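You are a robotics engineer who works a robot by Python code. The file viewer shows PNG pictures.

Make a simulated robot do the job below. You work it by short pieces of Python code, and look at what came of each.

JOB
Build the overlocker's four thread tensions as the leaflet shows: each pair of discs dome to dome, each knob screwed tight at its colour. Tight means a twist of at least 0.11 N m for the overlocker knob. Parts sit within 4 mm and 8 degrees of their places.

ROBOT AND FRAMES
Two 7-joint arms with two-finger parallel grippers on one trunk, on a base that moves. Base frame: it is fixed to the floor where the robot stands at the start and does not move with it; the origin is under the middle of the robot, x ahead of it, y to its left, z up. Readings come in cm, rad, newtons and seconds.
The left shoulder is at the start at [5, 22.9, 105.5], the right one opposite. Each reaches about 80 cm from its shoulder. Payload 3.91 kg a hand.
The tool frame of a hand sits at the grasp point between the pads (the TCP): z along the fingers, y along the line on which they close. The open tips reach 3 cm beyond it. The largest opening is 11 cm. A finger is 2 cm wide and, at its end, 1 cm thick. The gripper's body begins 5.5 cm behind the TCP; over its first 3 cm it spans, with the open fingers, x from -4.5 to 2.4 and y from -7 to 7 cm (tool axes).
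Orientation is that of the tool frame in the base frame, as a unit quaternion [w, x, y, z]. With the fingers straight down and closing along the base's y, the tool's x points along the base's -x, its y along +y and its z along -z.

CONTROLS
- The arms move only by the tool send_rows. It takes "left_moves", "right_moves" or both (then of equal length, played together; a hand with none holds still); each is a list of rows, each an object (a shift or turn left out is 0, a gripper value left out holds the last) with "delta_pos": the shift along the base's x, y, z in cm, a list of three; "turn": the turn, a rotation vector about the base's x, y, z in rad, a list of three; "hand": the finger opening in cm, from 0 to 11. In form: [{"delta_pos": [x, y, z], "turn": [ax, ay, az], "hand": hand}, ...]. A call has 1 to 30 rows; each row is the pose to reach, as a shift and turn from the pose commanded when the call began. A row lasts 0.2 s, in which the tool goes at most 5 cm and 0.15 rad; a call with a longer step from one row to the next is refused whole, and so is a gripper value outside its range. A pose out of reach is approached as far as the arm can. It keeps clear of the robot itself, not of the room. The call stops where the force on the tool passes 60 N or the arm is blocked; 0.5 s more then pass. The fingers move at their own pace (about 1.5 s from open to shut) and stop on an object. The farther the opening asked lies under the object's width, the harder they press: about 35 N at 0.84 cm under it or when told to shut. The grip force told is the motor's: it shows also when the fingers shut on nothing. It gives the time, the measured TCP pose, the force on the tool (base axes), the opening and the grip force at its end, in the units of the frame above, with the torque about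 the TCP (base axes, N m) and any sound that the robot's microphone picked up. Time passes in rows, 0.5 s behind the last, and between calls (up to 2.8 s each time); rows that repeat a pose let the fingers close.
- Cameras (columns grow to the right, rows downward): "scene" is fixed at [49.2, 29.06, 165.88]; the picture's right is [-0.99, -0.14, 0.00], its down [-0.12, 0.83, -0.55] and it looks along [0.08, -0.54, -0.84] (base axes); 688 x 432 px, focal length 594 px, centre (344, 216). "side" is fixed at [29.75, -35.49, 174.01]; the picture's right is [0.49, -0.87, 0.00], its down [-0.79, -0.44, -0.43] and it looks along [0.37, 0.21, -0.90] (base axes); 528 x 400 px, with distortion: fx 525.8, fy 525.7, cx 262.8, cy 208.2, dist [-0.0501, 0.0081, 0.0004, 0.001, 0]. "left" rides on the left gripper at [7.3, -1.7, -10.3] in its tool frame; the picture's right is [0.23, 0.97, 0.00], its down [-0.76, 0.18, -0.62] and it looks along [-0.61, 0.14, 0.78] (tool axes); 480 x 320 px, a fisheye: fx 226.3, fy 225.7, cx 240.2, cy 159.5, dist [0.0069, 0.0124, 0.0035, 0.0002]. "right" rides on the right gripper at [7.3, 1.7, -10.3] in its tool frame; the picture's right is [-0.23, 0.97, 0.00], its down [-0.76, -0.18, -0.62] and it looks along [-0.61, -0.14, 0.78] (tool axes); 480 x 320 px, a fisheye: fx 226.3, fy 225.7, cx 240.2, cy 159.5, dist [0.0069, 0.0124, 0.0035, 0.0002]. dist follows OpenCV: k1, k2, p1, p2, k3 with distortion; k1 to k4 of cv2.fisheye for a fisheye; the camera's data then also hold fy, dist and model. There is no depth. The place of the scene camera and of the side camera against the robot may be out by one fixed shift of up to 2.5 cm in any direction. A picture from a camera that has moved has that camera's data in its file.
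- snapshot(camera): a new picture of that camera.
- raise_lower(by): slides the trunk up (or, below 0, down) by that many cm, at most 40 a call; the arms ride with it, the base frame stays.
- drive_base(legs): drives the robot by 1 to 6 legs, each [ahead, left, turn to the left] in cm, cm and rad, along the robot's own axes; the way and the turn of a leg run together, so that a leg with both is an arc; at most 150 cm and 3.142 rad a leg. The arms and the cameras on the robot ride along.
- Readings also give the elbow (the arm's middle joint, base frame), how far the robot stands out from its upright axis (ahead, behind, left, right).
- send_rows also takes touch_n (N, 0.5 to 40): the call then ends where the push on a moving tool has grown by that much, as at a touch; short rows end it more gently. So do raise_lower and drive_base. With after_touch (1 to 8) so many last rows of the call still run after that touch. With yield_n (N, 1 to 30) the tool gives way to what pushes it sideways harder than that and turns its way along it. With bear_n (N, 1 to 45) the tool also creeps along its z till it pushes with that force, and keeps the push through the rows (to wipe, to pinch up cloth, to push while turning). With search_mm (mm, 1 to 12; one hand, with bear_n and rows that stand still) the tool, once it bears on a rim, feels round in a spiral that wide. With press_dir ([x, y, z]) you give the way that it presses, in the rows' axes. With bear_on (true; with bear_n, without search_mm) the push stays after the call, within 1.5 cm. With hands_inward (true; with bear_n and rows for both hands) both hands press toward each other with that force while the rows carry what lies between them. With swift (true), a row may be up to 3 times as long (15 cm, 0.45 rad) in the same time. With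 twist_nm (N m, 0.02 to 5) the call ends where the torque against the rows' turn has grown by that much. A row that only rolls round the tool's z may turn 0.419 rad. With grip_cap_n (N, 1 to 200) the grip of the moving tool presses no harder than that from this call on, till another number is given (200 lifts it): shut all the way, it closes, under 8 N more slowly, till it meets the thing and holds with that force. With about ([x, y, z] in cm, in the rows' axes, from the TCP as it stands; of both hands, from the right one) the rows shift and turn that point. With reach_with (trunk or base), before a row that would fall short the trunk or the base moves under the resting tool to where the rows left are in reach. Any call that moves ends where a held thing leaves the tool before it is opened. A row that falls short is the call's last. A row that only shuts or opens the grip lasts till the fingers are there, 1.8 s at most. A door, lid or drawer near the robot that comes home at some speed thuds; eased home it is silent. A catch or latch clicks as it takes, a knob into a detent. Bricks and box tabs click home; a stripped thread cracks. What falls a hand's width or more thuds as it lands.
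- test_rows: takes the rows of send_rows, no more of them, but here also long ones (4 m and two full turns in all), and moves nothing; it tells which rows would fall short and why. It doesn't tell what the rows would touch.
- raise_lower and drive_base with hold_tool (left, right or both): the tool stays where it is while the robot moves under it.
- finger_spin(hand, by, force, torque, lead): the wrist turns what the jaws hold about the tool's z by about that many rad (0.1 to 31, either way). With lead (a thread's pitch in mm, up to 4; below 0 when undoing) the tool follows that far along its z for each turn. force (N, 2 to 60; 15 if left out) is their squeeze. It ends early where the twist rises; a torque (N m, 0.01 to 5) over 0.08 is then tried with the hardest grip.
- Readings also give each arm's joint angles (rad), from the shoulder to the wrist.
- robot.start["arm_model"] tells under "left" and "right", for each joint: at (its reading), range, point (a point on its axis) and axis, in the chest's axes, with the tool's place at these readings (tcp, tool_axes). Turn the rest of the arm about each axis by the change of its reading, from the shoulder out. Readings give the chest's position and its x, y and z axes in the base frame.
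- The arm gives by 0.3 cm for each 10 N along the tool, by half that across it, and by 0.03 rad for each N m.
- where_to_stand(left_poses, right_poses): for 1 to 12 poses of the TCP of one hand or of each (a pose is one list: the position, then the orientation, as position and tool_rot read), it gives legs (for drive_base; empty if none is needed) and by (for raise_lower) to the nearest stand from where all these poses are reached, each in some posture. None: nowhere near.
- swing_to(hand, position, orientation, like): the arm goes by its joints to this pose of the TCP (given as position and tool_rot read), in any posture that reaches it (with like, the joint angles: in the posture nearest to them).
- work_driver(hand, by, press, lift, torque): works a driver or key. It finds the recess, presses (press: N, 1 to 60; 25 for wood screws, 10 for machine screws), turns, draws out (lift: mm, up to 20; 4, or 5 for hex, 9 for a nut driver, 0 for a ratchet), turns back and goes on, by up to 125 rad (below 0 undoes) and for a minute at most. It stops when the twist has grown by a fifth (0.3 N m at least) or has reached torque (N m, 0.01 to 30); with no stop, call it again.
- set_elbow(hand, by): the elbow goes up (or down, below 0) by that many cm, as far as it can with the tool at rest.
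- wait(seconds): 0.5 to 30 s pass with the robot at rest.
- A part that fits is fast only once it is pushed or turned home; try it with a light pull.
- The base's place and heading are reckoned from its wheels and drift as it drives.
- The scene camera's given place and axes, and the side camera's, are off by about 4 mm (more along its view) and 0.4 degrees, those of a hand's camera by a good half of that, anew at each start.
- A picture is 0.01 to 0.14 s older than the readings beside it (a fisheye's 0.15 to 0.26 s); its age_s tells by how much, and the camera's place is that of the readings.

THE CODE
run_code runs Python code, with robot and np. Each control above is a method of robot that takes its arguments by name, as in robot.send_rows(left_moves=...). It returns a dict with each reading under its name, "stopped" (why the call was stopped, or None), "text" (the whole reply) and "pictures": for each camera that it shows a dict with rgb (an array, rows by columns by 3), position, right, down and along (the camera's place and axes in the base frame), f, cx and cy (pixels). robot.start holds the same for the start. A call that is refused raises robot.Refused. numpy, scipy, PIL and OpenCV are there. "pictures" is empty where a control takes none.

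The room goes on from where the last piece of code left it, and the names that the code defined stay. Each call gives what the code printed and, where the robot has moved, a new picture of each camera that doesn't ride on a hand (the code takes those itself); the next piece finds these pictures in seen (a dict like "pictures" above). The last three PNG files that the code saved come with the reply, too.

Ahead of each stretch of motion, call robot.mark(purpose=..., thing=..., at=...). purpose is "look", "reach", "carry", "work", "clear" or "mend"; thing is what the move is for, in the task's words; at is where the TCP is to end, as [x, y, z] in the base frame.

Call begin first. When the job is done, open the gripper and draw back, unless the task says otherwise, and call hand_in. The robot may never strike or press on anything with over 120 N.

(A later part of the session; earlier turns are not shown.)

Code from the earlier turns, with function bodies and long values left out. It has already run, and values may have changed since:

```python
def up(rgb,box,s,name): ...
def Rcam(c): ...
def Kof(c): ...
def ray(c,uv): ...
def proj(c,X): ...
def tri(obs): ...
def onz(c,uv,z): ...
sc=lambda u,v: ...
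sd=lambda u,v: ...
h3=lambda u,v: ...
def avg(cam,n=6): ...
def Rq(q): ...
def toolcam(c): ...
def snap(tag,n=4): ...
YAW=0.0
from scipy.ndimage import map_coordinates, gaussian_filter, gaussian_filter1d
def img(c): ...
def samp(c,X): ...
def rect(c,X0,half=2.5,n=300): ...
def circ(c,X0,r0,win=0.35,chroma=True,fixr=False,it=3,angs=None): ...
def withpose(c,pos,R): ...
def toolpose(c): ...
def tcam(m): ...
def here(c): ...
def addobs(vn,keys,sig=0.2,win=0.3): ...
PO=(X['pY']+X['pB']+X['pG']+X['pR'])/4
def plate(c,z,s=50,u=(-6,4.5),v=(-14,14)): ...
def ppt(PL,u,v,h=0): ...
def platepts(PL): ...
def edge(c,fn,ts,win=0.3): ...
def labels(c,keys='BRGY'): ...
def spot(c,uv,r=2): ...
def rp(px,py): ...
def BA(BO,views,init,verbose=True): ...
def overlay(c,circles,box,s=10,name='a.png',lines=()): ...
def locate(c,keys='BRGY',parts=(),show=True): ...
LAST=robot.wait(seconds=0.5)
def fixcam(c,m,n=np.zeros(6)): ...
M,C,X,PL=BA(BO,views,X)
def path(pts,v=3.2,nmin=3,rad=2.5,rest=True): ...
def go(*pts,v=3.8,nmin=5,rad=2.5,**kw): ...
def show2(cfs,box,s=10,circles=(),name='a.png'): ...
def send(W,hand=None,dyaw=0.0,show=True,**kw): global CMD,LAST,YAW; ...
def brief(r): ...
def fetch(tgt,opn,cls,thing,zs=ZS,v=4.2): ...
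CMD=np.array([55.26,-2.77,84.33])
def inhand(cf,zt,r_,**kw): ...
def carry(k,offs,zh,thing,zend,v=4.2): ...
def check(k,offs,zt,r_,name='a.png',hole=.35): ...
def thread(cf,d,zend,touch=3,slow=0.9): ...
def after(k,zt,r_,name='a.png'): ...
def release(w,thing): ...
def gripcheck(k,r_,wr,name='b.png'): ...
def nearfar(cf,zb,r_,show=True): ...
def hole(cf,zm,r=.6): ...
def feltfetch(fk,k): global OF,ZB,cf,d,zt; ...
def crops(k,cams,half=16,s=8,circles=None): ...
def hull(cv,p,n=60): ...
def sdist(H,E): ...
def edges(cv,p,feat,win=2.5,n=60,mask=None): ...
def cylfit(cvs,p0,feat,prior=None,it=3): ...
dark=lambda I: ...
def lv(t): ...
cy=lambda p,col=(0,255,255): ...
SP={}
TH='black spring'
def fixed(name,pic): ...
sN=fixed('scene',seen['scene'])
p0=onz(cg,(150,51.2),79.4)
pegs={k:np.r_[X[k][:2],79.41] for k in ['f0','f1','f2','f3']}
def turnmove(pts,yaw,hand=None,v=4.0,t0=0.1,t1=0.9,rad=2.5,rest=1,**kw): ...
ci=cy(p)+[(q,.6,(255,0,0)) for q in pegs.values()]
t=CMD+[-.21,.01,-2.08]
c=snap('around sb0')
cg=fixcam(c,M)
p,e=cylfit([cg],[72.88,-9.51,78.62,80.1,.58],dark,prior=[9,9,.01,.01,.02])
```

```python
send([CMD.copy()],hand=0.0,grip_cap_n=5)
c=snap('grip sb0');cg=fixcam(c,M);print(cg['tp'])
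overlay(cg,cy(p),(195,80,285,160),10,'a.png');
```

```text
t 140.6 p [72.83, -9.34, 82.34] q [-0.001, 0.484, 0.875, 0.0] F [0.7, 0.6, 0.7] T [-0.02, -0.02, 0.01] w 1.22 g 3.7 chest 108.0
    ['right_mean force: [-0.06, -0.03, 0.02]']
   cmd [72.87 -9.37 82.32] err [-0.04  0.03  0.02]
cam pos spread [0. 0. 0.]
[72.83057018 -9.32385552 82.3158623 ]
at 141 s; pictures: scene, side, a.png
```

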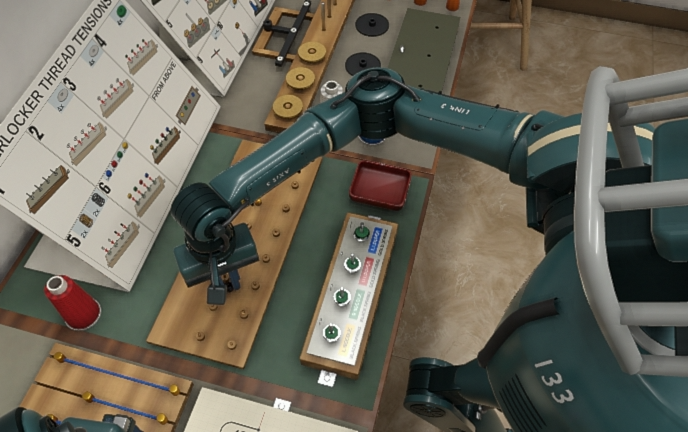

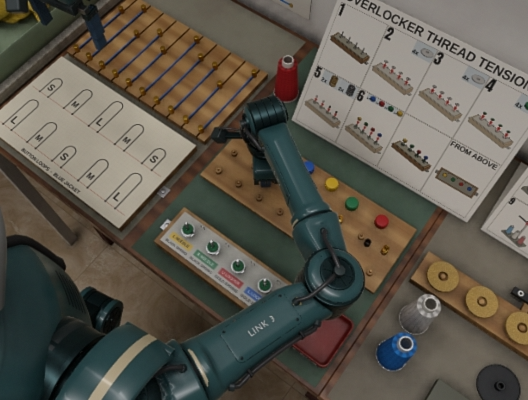

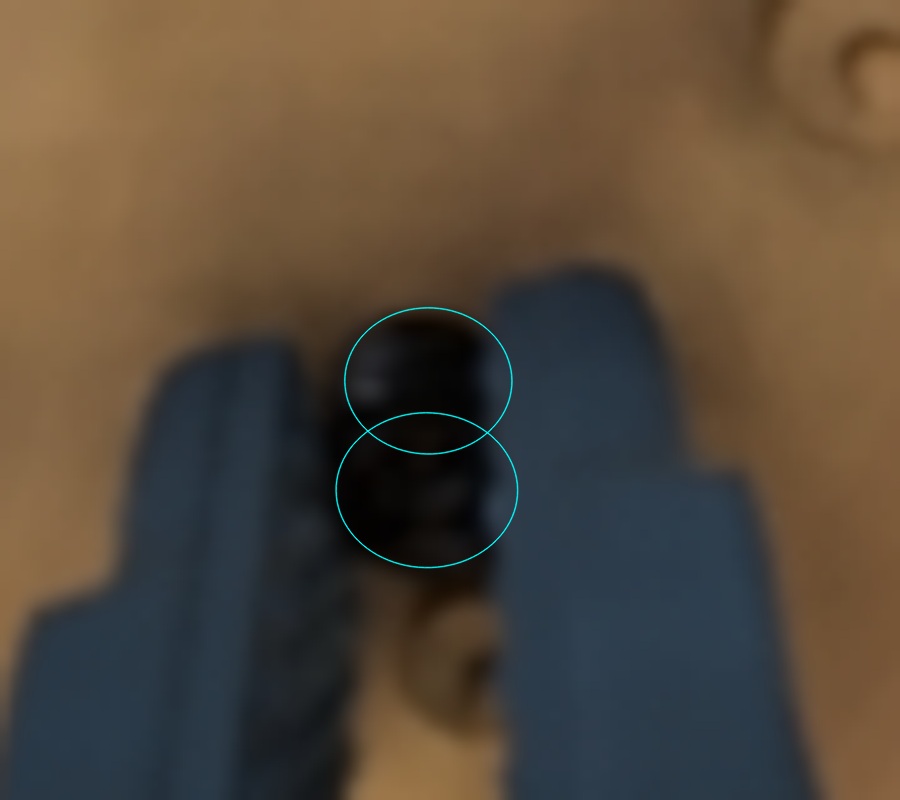

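```python
def scarry(k,offs,zh,thing,zend,yaw=0.0,v=3.8):
    t=np.r_[X['t'+k][:2]-offs,zh];robot.mark(purpose='carry',thing=thing,at=[float(t[0].round(2)),float(t[1].round(2)),zend])
    return turnmove([[CMD[0],CMD[1],zh+1.6],[t[0],t[1],zh+1.6],t],yaw,v=v,t0=.27,t1=.8,rad=3.0)
def ends(cf,zb,H,r_,feat=lambda V:V.mean(-1),sign=1):
    # near edge of the bottom ring and far edge of the top ring, along the base's x
    out=[]
    for angs,z in ((np.r_[155:206:5],zb),(np.r_[-25:26:5],zb-H)):
        dc=cf['tp']+[0,-.05,-z];th=np.radians(angs);rr=np.linspace(r_-.4,r_+.4,81)
        G=np.stack([dc[0]+np.outer(np.cos(th),rr),dc[1]+np.outer(np.sin(th),rr),np.full((len(th),len(rr)),dc[2])],-1)
        V=feat(samp(cf,G));g=sign*gaussian_filter1d(V,4,axis=1,order=1,mode='nearest');j=g.argmax(1)
        out.append(np.median((rr[j]-r_)/np.cos(th)))
    return np.round(out,3)
def scheck(k,offs,zb,H=1.48,r_=.6,name='a.png'):
    c=snap('over '+k);cf=locate(c,{'Y':'RGY','G':'BRGY','R':'BRGY','B':'BRG'}[k])
    dc=cf['tp']+np.r_[offs,-zb];d=X['t'+k][:2]-dc[:2];print('needed',d.round(3),'gap',round(dc[2]-X['t'+k][2],2),'ends',ends(cf,zb,H,r_))
    overlay(cf,[(X['t'+k],0.3,(255,0,0)),(X['p'+k]+[0,0,1.3],0.3,(255,0,0)),(dc,r_,(0,255,255)),(dc+[0,0,H],r_,(0,255,255))],(210,80,265,145),14,name)
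    return cf,d
ZB=3.70;OF=np.array([0.05,-.05])
scarry('Y',OF+[.04,.0],89.45,TH,86.4)
cf,d=scheck('Y',OF,ZB)
```

```text
t 145.1 p [55.27, -2.67, 89.42] q [-0.001, -0.001, 1.0, -0.002] F [-0.4, 0.4, 0.6] T [0.0, -0.01, 0.02] w 1.22 g 3.5 chest 108.0
   cmd [55.22 -2.74 89.45] err [ 0.05  0.07 -0.03]
cam pos spread [0. 0. 0.]
located [55.303 -2.726 89.637] corr [ 0.0063  0.0124  0.149  -0.0001 -0.     -0.0004] rms 0.8
needed [-0.045 -0.012] gap 0.81 ends [0.044 0.04 ]
at 145 s; pictures: scene, side, a.png
```

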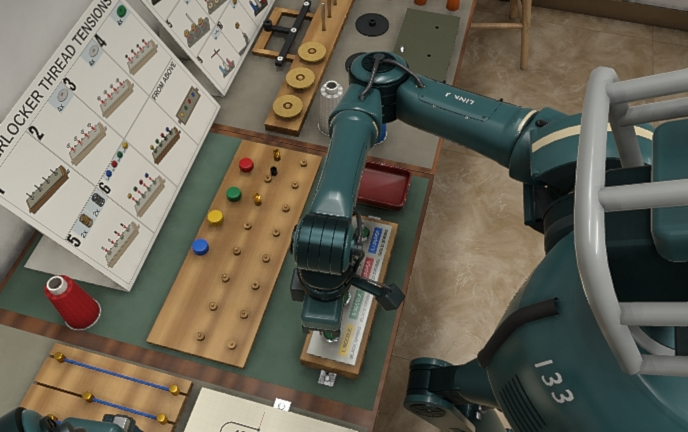

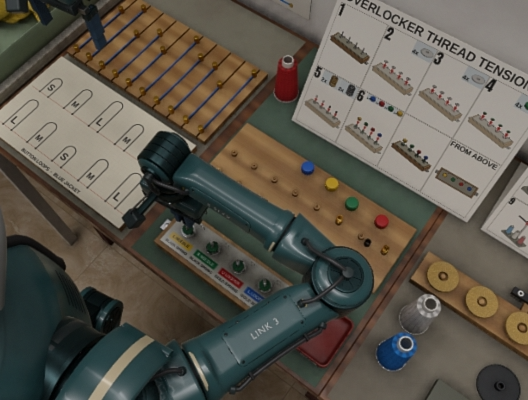

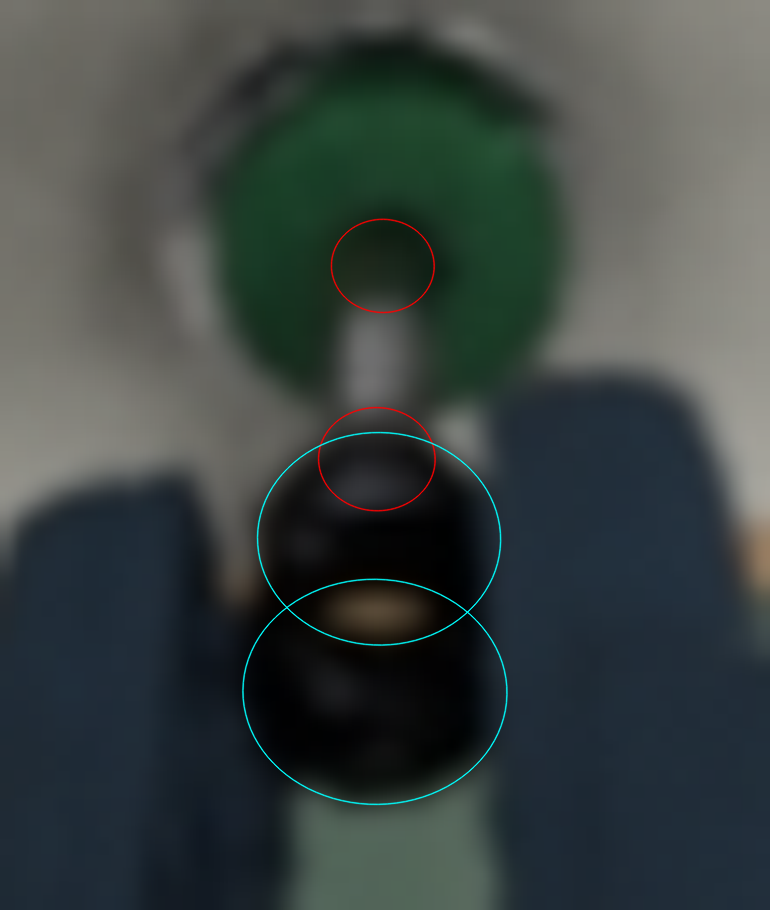

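```python
r=thread(cf,d+[-.01,0],86.36,touch=2,slow=1.1)
c=snap('on Y');cf=locate(c,'RGY');print(ends(cf,ZB,1.48,.6))
overlay(cf,[(X['tY'],0.3,(255,0,0))],(210,90,265,155),12,'a.png');
```

```text
t 148.1 p [55.1, -2.68, 86.36] q [-0.001, 0.0, 1.0, -0.002] F [-0.8, 0.1, 0.1] T [0.01, -0.03, -0.01] w 1.22 g 4.0 chest 107.99
    ["stopped in row 11 (right hand): the force on the tool changed by as much as was asked; the commanded pose now lies on the row's line, as far along as the tool got"]
   cmd [55.16 -2.75 86.36] err [-0.06  0.07  0.  ]
cam pos spread [0. 0. 0.]
located [55.202 -2.709 86.397] corr [ 0.0292  0.0306  0.0322  0.0002 -0.0001 -0.0008] rms 0.8
[0.041 0.3  ]
at 148 s; pictures: scene, side, a.png
```

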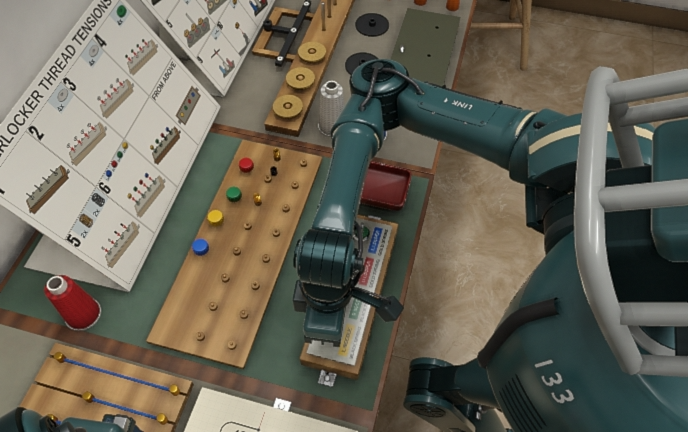

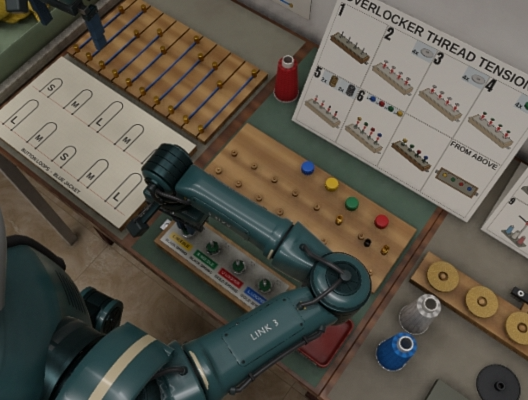

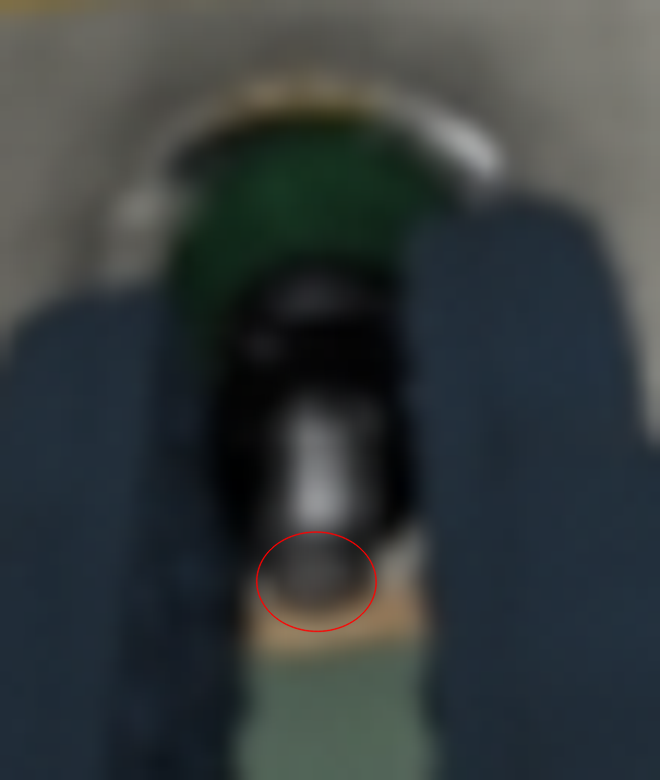

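```python
release(2.1,TH)
c=snap('rel sb0');up(c['rgb'],(210,90,265,155),10,'c.png')
robot.mark(purpose='reach',thing=TH,at=[70.6,-33.2,82.35])
t=np.array([70.6,-33.2,84.4])
turnmove([[CMD[0],CMD[1],91.0],[t[0],t[1],88.5],t],np.radians(65),hand=2.1,v=4.2,t0=.28,t1=.85)
c=snap('over sb1');cg=fixcam(c,M);print(cg['tp'])
p,e=cylfit([cg],[70.62,-33.24,78.62,80.1,.59],dark,prior=[9,9,.01,.01,.02]);print(p.round(2),e,'tool',(cg['tR'].T@(np.r_[p[:2],79.35]-cg['tp'])).round(2))
overlay(cg,cy(p)+[([71.44,-31.55,79.41],.6,(255,0,0))],(170,60,310,170),8,'a.png');up(c['rgb'],(0,0,480,320),3,'b.png')
```

```text
t 148.6 p [55.1, -2.69, 86.36] q [-0.001, 0.0, 1.0, -0.002] F [0.0, -0.3, -0.7] T [-0.01, 0.01, 0.03] w 2.13 g 0.0 chest 107.99
    ['right_mean force: [0.1, 0.57, 0.33]']
   cmd [55.16 -2.75 86.36] err [-0.06  0.06  0.  ]
cam pos spread [0. 0. 0.]
t 151.8 p [65.8, -23.98, 89.41] q [-0.001, -0.313, 0.95, -0.001] F [0.1, -0.2, 0.3] T [-0.01, 0.01, 0.03] w 2.13 g 0.0 chest 108.0
    ['right hand out of reach, approached as far as the arm can: row 14 (row 14: joint 7 at its end (1 is at the shoulder); short by 3.3 cm and 0.14 rad)']
   cmd [ 70.6 -33.2  84.4] err [-4.8   9.22  5.01]
cam pos spread [0. 0. 0.]
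[ 65.85759967 -23.92792823  89.45153945]
[ 70.59 -33.18  78.62  80.1    0.56] 0.0844964347227921 tool [  1.69 -10.23  10.13]
at 152 s; pictures: scene, side, c.png, a.png, b.png
```

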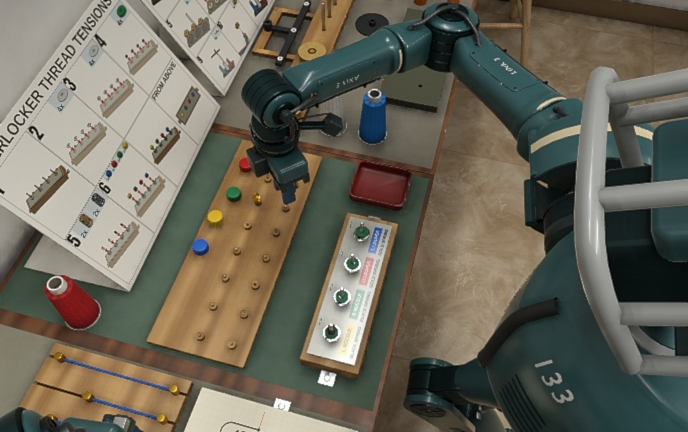

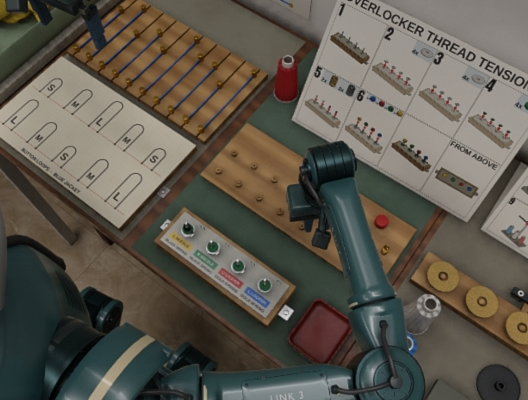

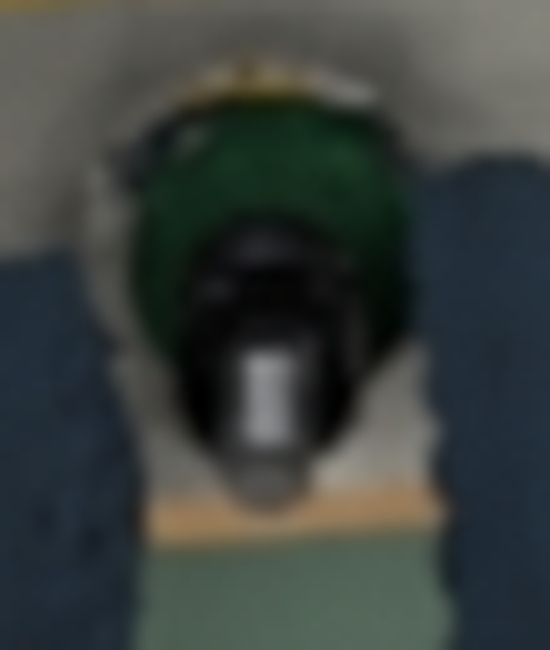

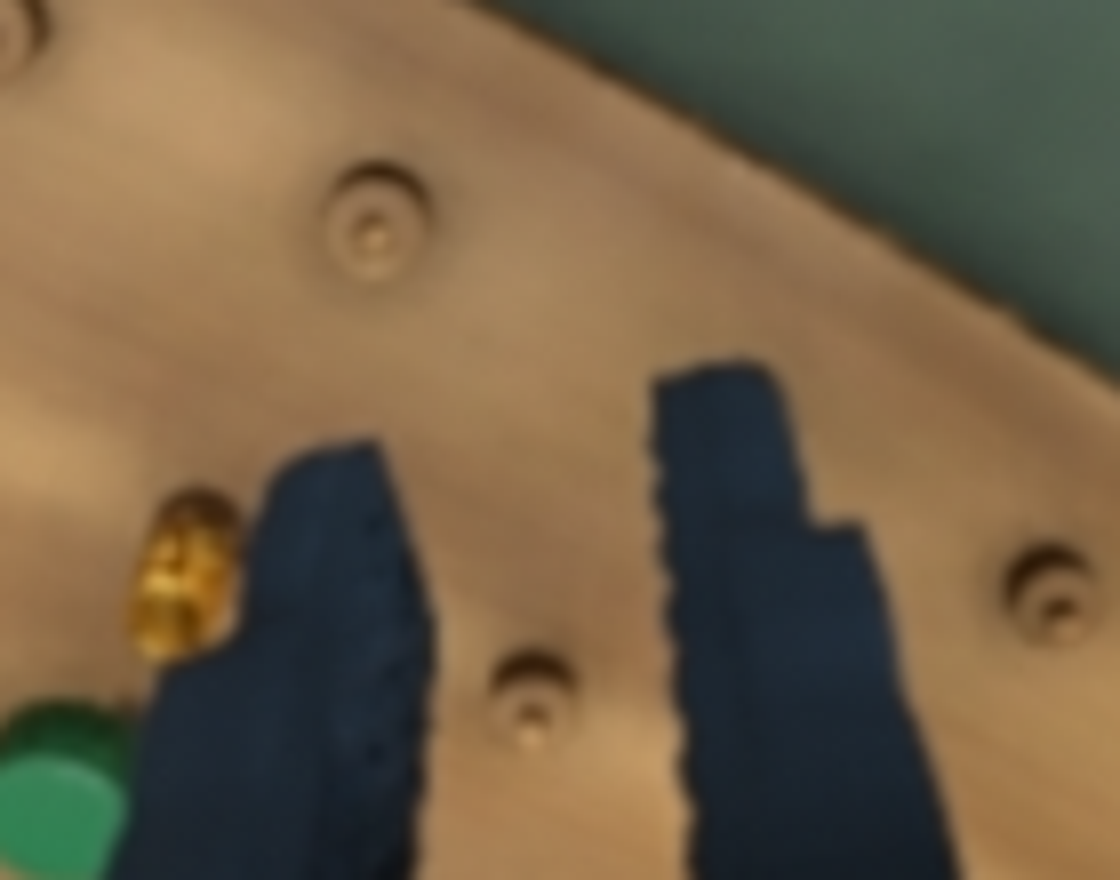

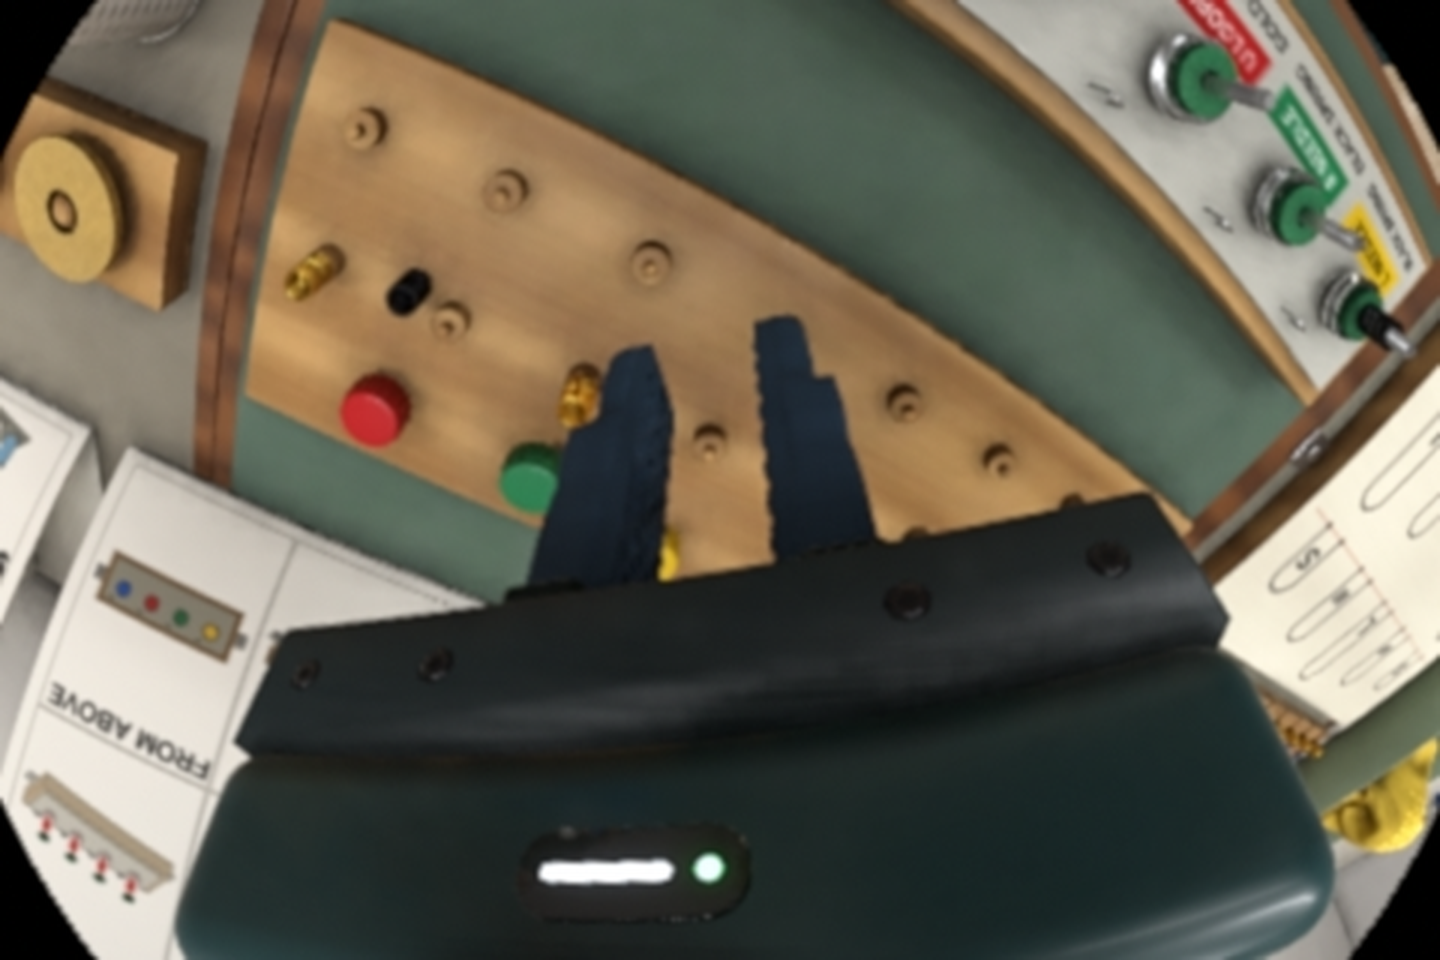

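```python
print(LAST['right_joint angles'],[l for l in LAST['text'].split('\n') if 'allow' in l])
def yawof(q): R=Rq(q);return np.arctan2(-R[1,0],-R[0,0])
CMD=np.array(cg['tp']);YAW=yawof(LAST['right_tool_rot']);print(np.degrees(YAW))
def yawprofile(dy,n,i0,i1):
    w=np.zeros(n);m=i1-i0;k=np.arange(m)+.5;w[i0:i1]=np.minimum(1,np.minimum(k,m-k)/2.5);return dy*np.cumsum(w)/w.sum()
def turnmove(pts,yaw,hand=None,v=4.0,i0=1,pad=1,rad=2.5,rest=1,test=True,**kw):
    dy=yaw-YAW;m=int(np.ceil(abs(dy)/0.145+2.6))
    W=path([CMD]+list(pts),v,max(5,m+i0+pad),rad);n=len(W);Y=list(yawprofile(dy,n,i0,n-pad))+[dy]*rest
    W=np.vstack([W]+[W[-1:]]*rest)
    if test:
        tx=robot.test_rows(right_moves=[{'delta_pos':[float(x) for x in w-CMD],'turn':[0,0,float(y)]} for w,y in zip(W,Y)])['text']
        assert 'every row is in reach' in tx,tx
    return send(W,hand=hand,dyaw=np.array(Y),**kw)
robot.mark(purpose='mend',thing=TH,at=[70.6,-33.2,82.35])
turnmove([[70.6,-33.2,87.5],[70.6,-33.2,85.2]],np.radians(-112),hand=2.1,i0=0,pad=0)
c=snap('over sb1');cg=fixcam(c,M);print(cg['tp'],np.degrees(yawof(LAST['right_tool_rot'])))
p,e=cylfit([cg],[70.6,-33.2,78.62,80.1,.59],dark,prior=[9,9,.01,.01,.02]);print(p.round(2),e,'tool',(cg['tR'].T@(np.r_[p[:2],79.35]-cg['tp'])).round(2))
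overlay(cg,cy(p)+[([71.44,-31.55,79.41],.6,(255,0,0))],(170,50,310,160),8,'a.png');up(c['rgb'],(0,0,480,320),3,'b.png')
```

```text
[1.389, 1.002, -1.321, 1.782, -1.648, 1.686, -3.016] ["right joints allow a turn about the tool's z of: [5.934, 0.0]"]
36.471290817083286
t 156.3 p [70.66, -33.16, 85.23] q [-0.004, 0.829, 0.559, -0.001] F [-0.4, -1.0, -0.7] T [-0.02, 0.04, 0.0] w 2.13 g 0.0 chest 108.05
   cmd [ 70.6 -33.2  85.2] err [0.06 0.04 0.03]
cam pos spread [0. 0. 0.]
[ 70.62840314 -33.17793243  85.20146077] -112.01654568257746
[ 70.23 -33.35  78.63  80.09   0.58] 0.16464610708457217 tool [-0.32 -0.25  5.85]
at 156 s; pictures: scene, side, a.png, b.png
```

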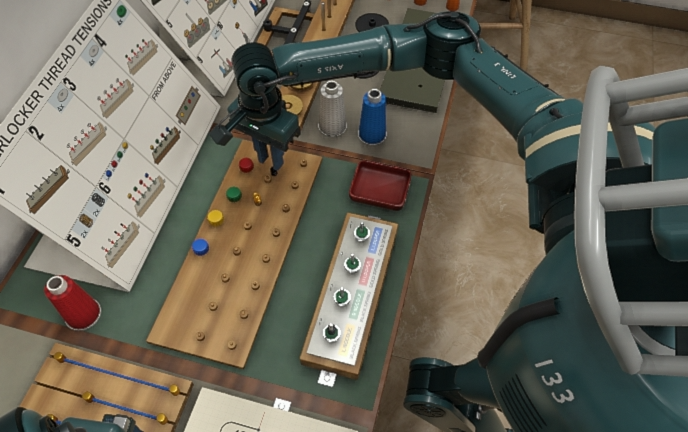

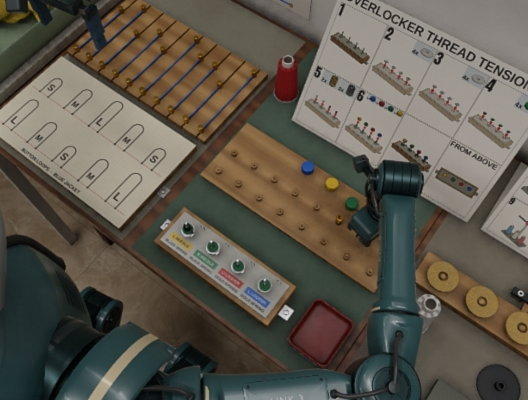

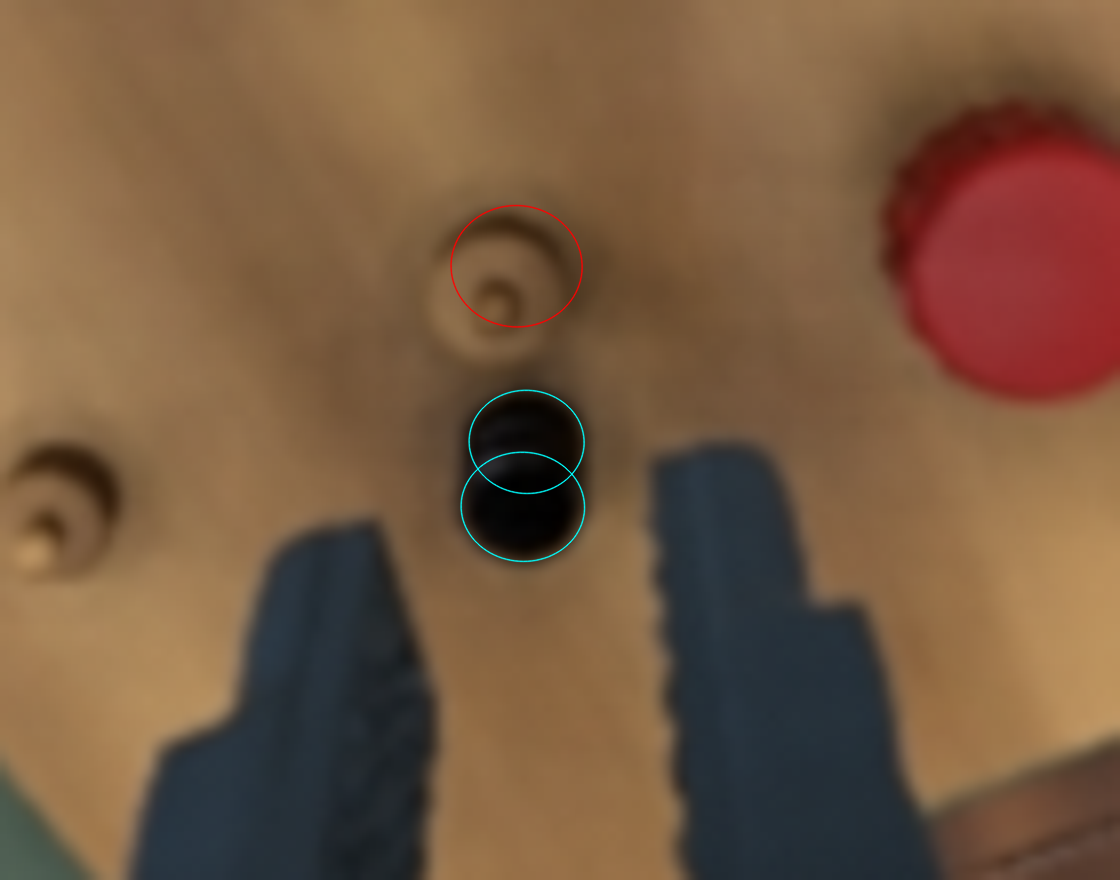

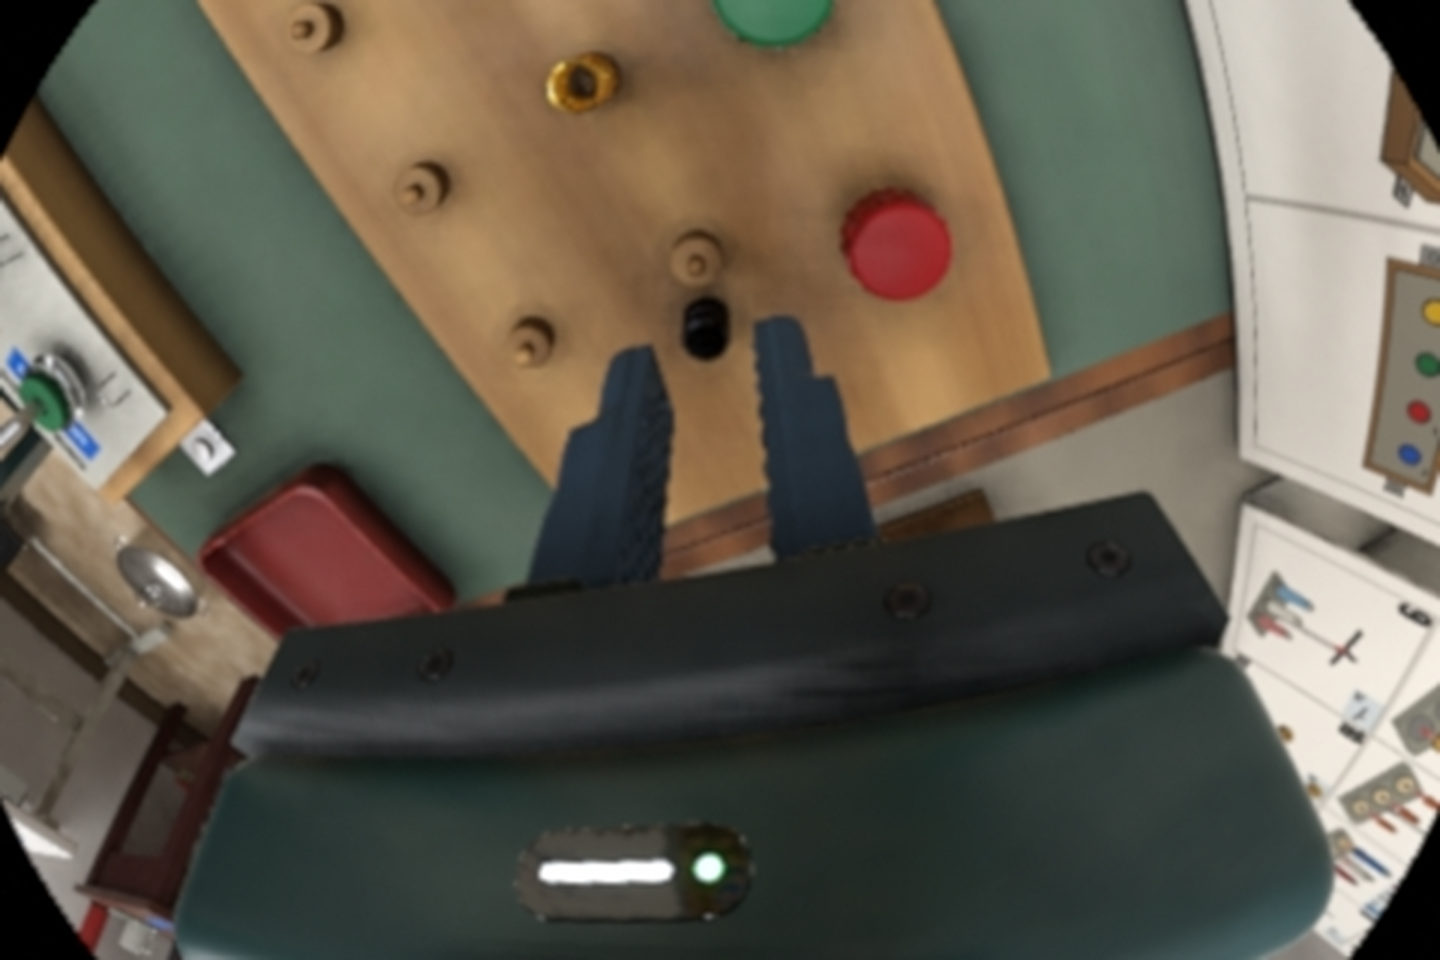

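```python
E_=np.array([-.236,.05,0])
M=M+np.array([.236,.05,0,0,0,0]);PL=PL.copy();PL[:3]+=E_
X={k:v+E_ for k,v in X.items()};PO=PO+E_
for k in SP: SP[k]=SP[k]+np.r_[E_,0,0]
for k in('scene','side'): C[k]=withpose(C[k],C[k]['position']+E_,Rcam(C[k]))
def ends(cf,zb,H,r_,feat=lambda V:V.mean(-1),sign=1):
    out=[]
    for angs,z in ((np.r_[155:206:5],zb),(np.r_[-25:26:5],zb-H)):
        dc=cf['tp']+[0,0,-z];th=np.radians(angs);rr=np.linspace(r_-.4,r_+.4,81)
        G=np.stack([dc[0]+np.outer(np.cos(th),rr),dc[1]+np.outer(np.sin(th),rr),np.full((len(th),len(rr)),dc[2])],-1)
        V=feat(samp(cf,G));g=sign*gaussian_filter1d(V,4,axis=1,order=1,mode='nearest');j=g.argmax(1)
        out.append(np.median((rr[j]-r_)/np.cos(th)))
    return np.round(out,3)
robot.mark(purpose='reach',thing=TH,at=[70.37,-33.25,82.35])
t=CMD+[-.235,-.045,-2.85]
W=path([CMD,np.r_[t[:2],CMD[2]-1.0],t],v=.9,nmin=7,rad=.4)
send(np.vstack([W,[t]]),touch_n=2.5)
c=snap('around sb1');cg=fixcam(c,M);print(cg['tp'])
p,e=cylfit([cg],[70.37,-33.2,78.62,80.1,.59],dark,prior=[9,9,.01,.01,.02]);rel=cg['tR'].T@(np.r_[p[:2],79.35]-cg['tp']);print(p.round(2),e,'tool',rel.round(2))
overlay(cg,cy(p),(195,80,285,160),8,'a.png')
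if not LAST['stopped'] and abs(rel[1])<.15 and abs(rel[0])<.25 and e<.3:
    send([CMD.copy()],hand=0.0,grip_cap_n=5)
    c=snap('grip sb1');cg=fixcam(c,M);overlay(cg,cy(p),(195,80,285,160),8,'b.png')
```

```text
t 158.3 p [70.32, -33.11, 82.36] q [-0.004, 0.829, 0.56, -0.001] F [-0.2, 0.0, 0.1] T [0.02, 0.02, 0.02] w 2.13 g 0.1 chest 108.05
   cmd [ 70.36 -33.25  82.35] err [-0.05  0.14  0.01]
cam pos spread [0. 0. 0.]
[ 70.35514646 -33.10958004  82.40034084]
[ 70.35 -33.06  78.62  80.1    0.58] 0.0820616975146936 tool [0.04 0.   3.05]
t 159.5 p [70.32, -33.1, 82.35] q [-0.004, 0.829, 0.56, -0.001] F [0.1, -0.1, -0.7] T [0.01, -0.01, -0.03] w 1.28 g 7.5 chest 108.05
    ['right_mean force: [-0.23, 0.12, -0.04]']
   cmd [ 70.36 -33.25  82.35] err [-0.05  0.15 -0.  ]
cam pos spread [0. 0. 0.]
at 160 s; pictures: scene, side, a.png, b.png
```

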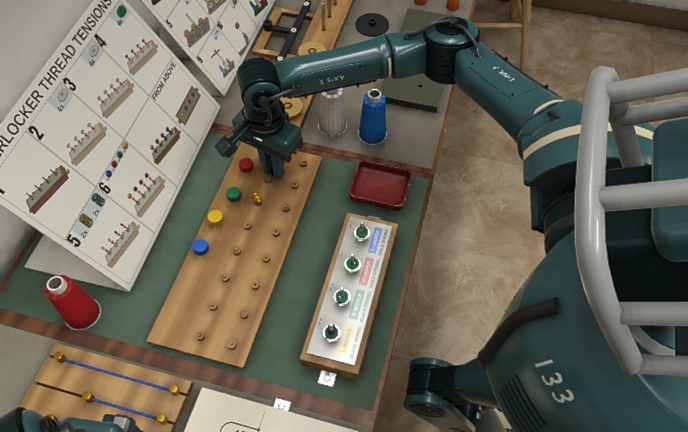

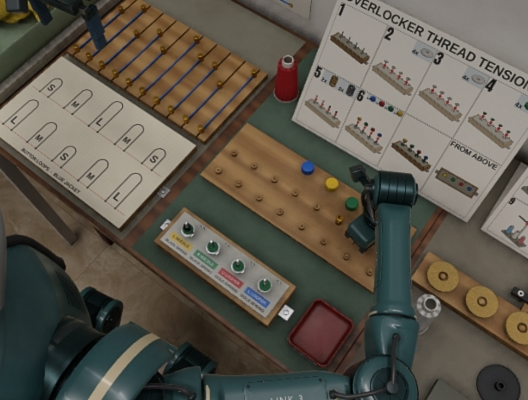

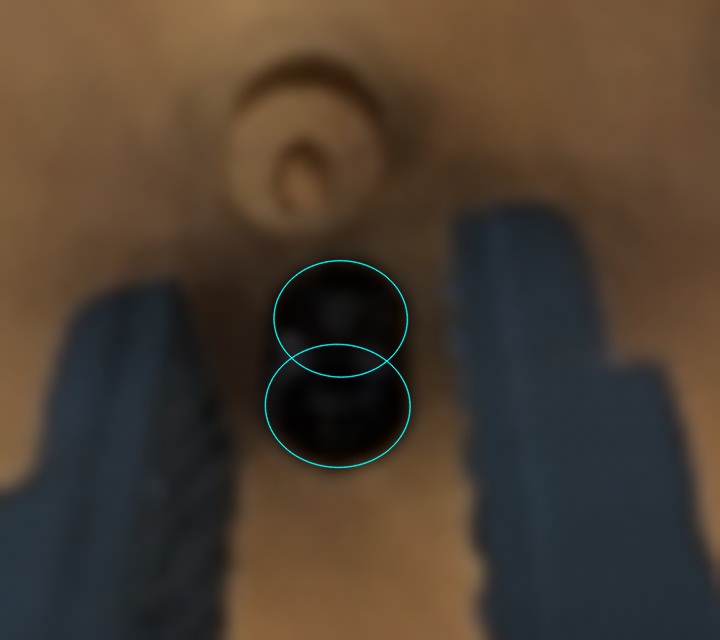

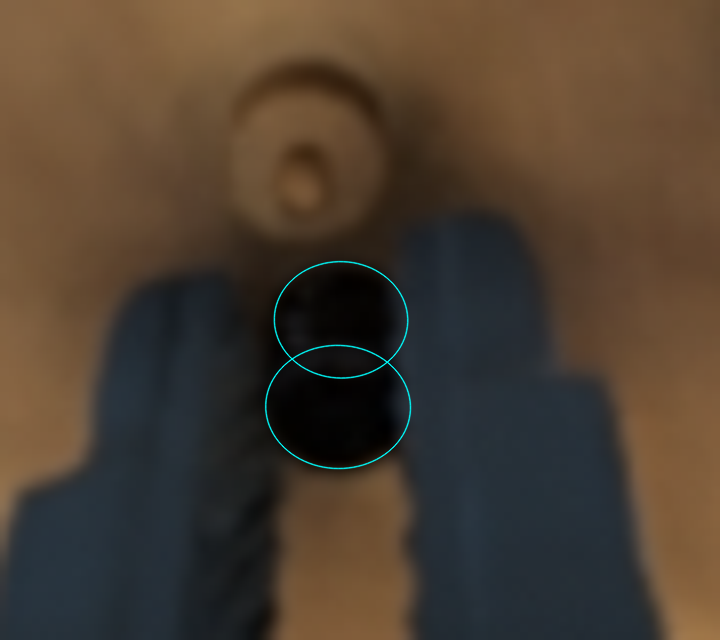

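```python
def scarry(k,offs,zh,thing,zend,yaw=0.0,v=3.8):
    t=np.r_[X['t'+k][:2]-offs,zh];robot.mark(purpose='carry',thing=thing,at=[float(t[0].round(2)),float(t[1].round(2)),zend])
    return turnmove([[CMD[0],CMD[1],zh+1.6],[t[0],t[1],zh+1.6],t],yaw,v=v,i0=4 if abs(yaw-YAW)>.01 else 0,pad=1,rad=3.0)
ZB=3.76;OF=np.array([-0.03,0.0])
scarry('G',OF+[.04,.0],89.45,TH,86.4)
cf,d=scheck('G',OF,ZB);print(np.degrees(yawof(LAST['right_tool_rot'])))
```

```text
t 164.2 p [54.18, -8.61, 89.39] q [-0.002, 0.002, 1.0, -0.001] F [-0.3, 0.0, -0.1] T [0.01, 0.04, 0.04] w 1.28 g 7.3 chest 108.23
   cmd [54.3  -8.69 89.45] err [-0.12  0.08 -0.06]
cam pos spread [0. 0. 0.]
located [54.287 -8.623 89.482] corr [ 0.0784  0.0715  0.0469  0.0002 -0.0002 -0.0002] rms 0.76
needed [ 0.056 -0.066] gap 0.6 ends [ 0.011 -0.031]
-0.2294126810732174
at 164 s; pictures: scene, side, a.png
```

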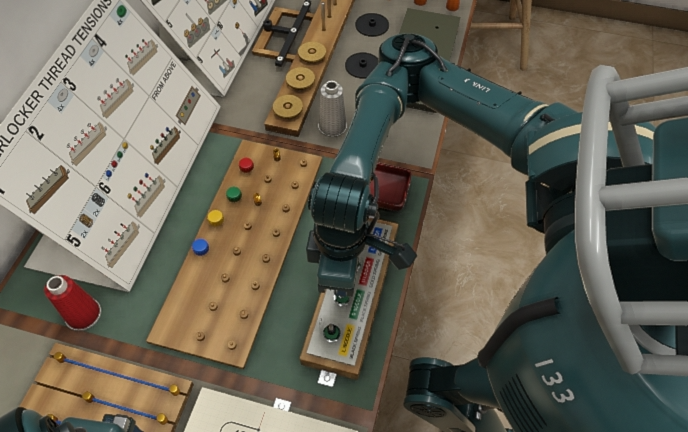

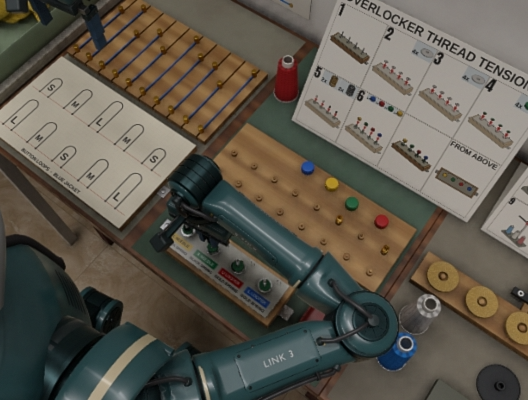

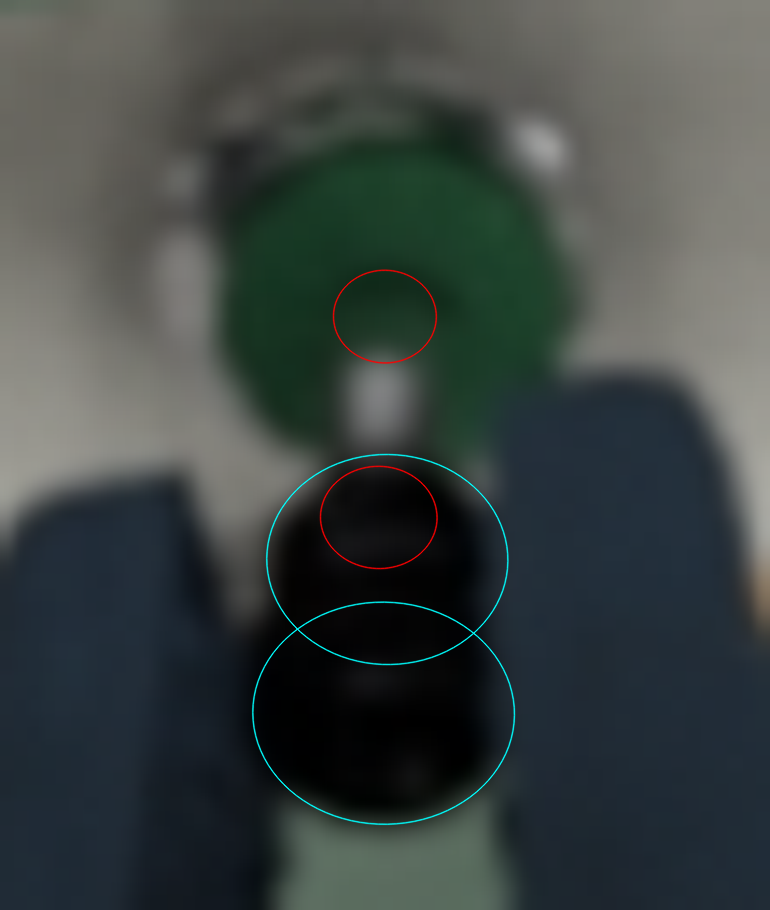

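```python
r=thread(cf,np.array([.025,-.045]),86.43,touch=2,slow=.9)
c=snap('on G');cf=locate(c,'BRGY');overlay(cf,[(X['tG'],0.3,(255,0,0))],(210,90,265,155),9,'c.png')
assert cf['tp'][2]<86.8
release(2.2,TH)
TH='gold spring'
gold=lambda I:I[...,2]/(I.sum(-1)+20)*600
def hover(xy,zh,zg,opn,thing,ztop=91.0):
    robot.mark(purpose='reach',thing=thing,at=[float(xy[0]),float(xy[1]),zg])
    return turnmove([[CMD[0],CMD[1],ztop],[xy[0],xy[1],zh+4],[xy[0],xy[1],zh]],YAW,hand=opn,v=4.2,i0=0,pad=0)
hover(SP['sg0'][:2].round(2),85.2,83.15,2.2,TH)
c=snap('over sg0');cg=fixcam(c,M);print(cg['tp'])
p,e=cylfit([cg],np.r_[SP['sg0'][:2],79.42,80.92,.6],gold,prior=[9,9,.01,.01,.02]);rel=np.r_[p[:2],80]-cg['tp'];print(p.round(2),e,rel.round(2))
overlay(cg,cy(p),(195,70,285,150),10,'a.png');
```

```text
t 166.5 p [54.24, -8.78, 86.46] q [-0.002, 0.002, 1.0, -0.002] F [0.4, -0.2, -0.2] T [0.04, -0.03, -0.01] w 1.28 g 7.8 chest 108.23
   cmd [54.33 -8.73 86.4 ] err [-0.09 -0.05  0.06]
cam pos spread [0. 0. 0.]
located [54.329 -8.683 86.539] corr [ 0.0985  0.0713  0.1064  0.0004 -0.0002 -0.0003] rms 1.0
t 167.1 p [54.25, -8.78, 86.46] q [-0.002, 0.002, 1.0, -0.002] F [-0.2, 0.4, -0.1] T [0.02, -0.03, 0.02] w 2.2 g 0.0 chest 108.23
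    ['right_mean force: [-0.24, 0.04, 0.33]']
   cmd [54.33 -8.73 86.4 ] err [-0.08 -0.05  0.06]
t 170.4 p [71.83, -26.24, 85.27] q [-0.002, 0.002, 1.0, -0.002] F [-1.0, 0.8, -0.9] T [-0.03, 0.03, 0.0] w 2.2 g 0.0 chest 108.23
   cmd [ 71.82 -26.35  85.2 ] err [0.01 0.11 0.07]
cam pos spread [0. 0. 0.]
[ 71.8005983  -26.29241288  85.19109354]
[ 71.38 -26.28  79.42  81.38   0.55] 0.1939207936289513 [-0.42  0.01 -5.19]
at 170 s; pictures: scene, side, c.png, a.png
```

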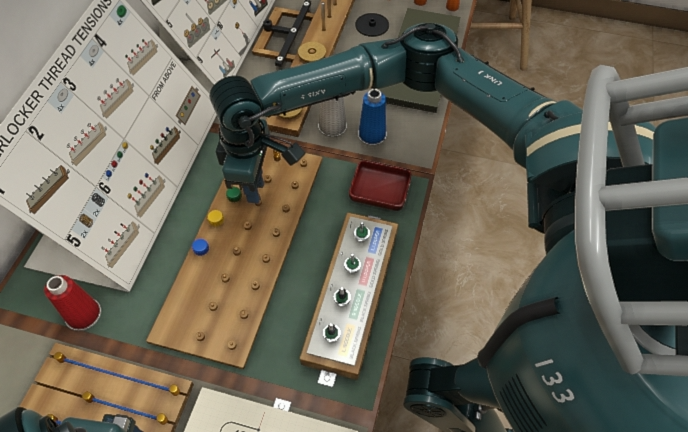

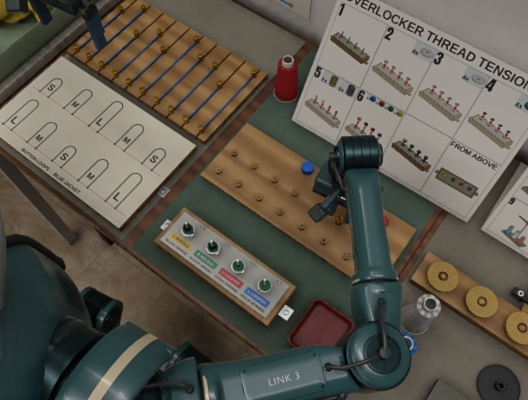

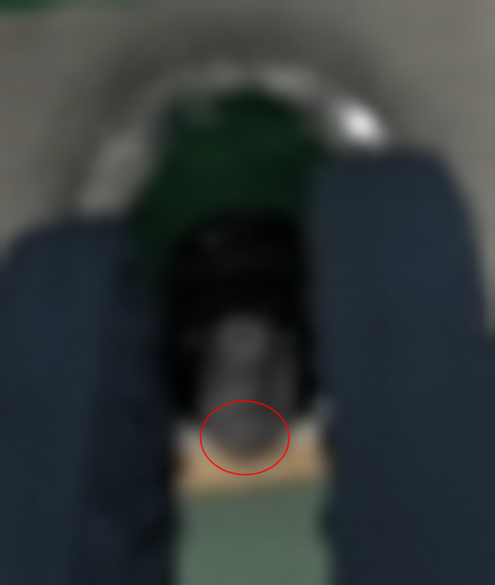

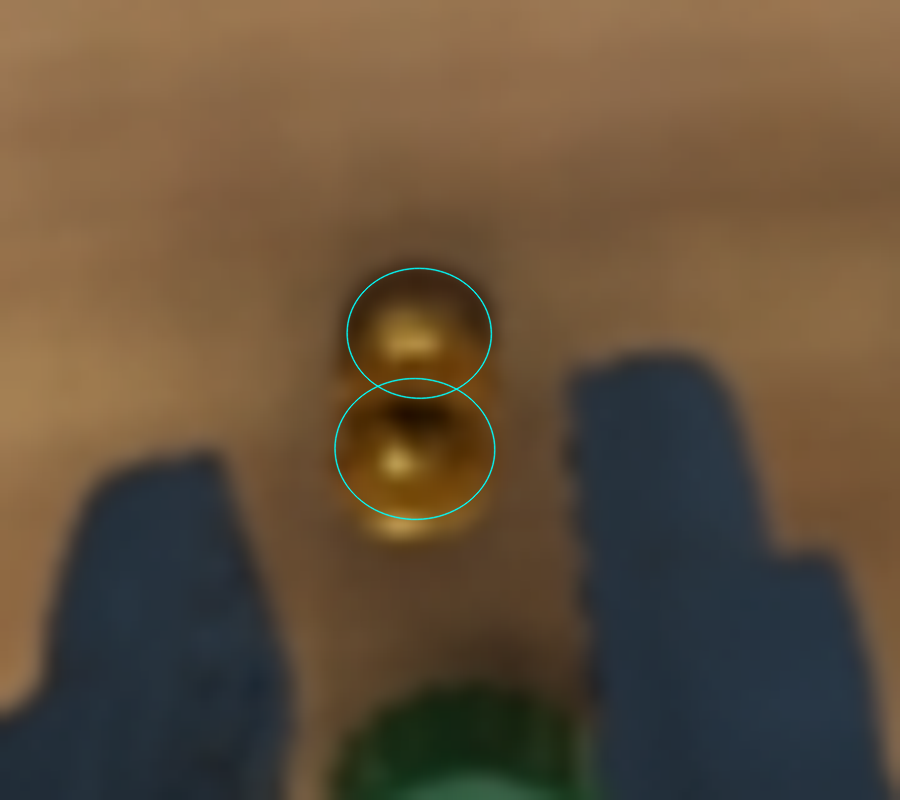

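```python
def goldfit(cg,xy):
    p,e=cylfit([cg],np.r_[xy,78.62,80.95,.6],gold,prior=[9,9,.003,.003,.003]);return p,e
print(onz(cg,(195+41.5-.5,70+54.6-.5),80.92)-[.6,0,0],onz(cg,(195+41.9-.5,70+26.0-.5),78.62)+[.6,0,0])
p,e=goldfit(cg,SP['sg0'][:2]);print(p.round(2),e,(p[:2]-cg['tp'][:2]).round(2))
overlay(cg,cy(p)+[([p[0],p[1],79.42],.6,(255,0,0))],(195,70,285,150),10,'a.png');
```

```text
[ 71.77914929 -26.53577298  80.92      ] [ 71.69664835 -26.22628879  78.62      ]
[ 71.66 -26.37  78.62  80.95   0.54] 0.3956005079823367 [-0.14 -0.08]
at 170 s; pictures: a.png
```

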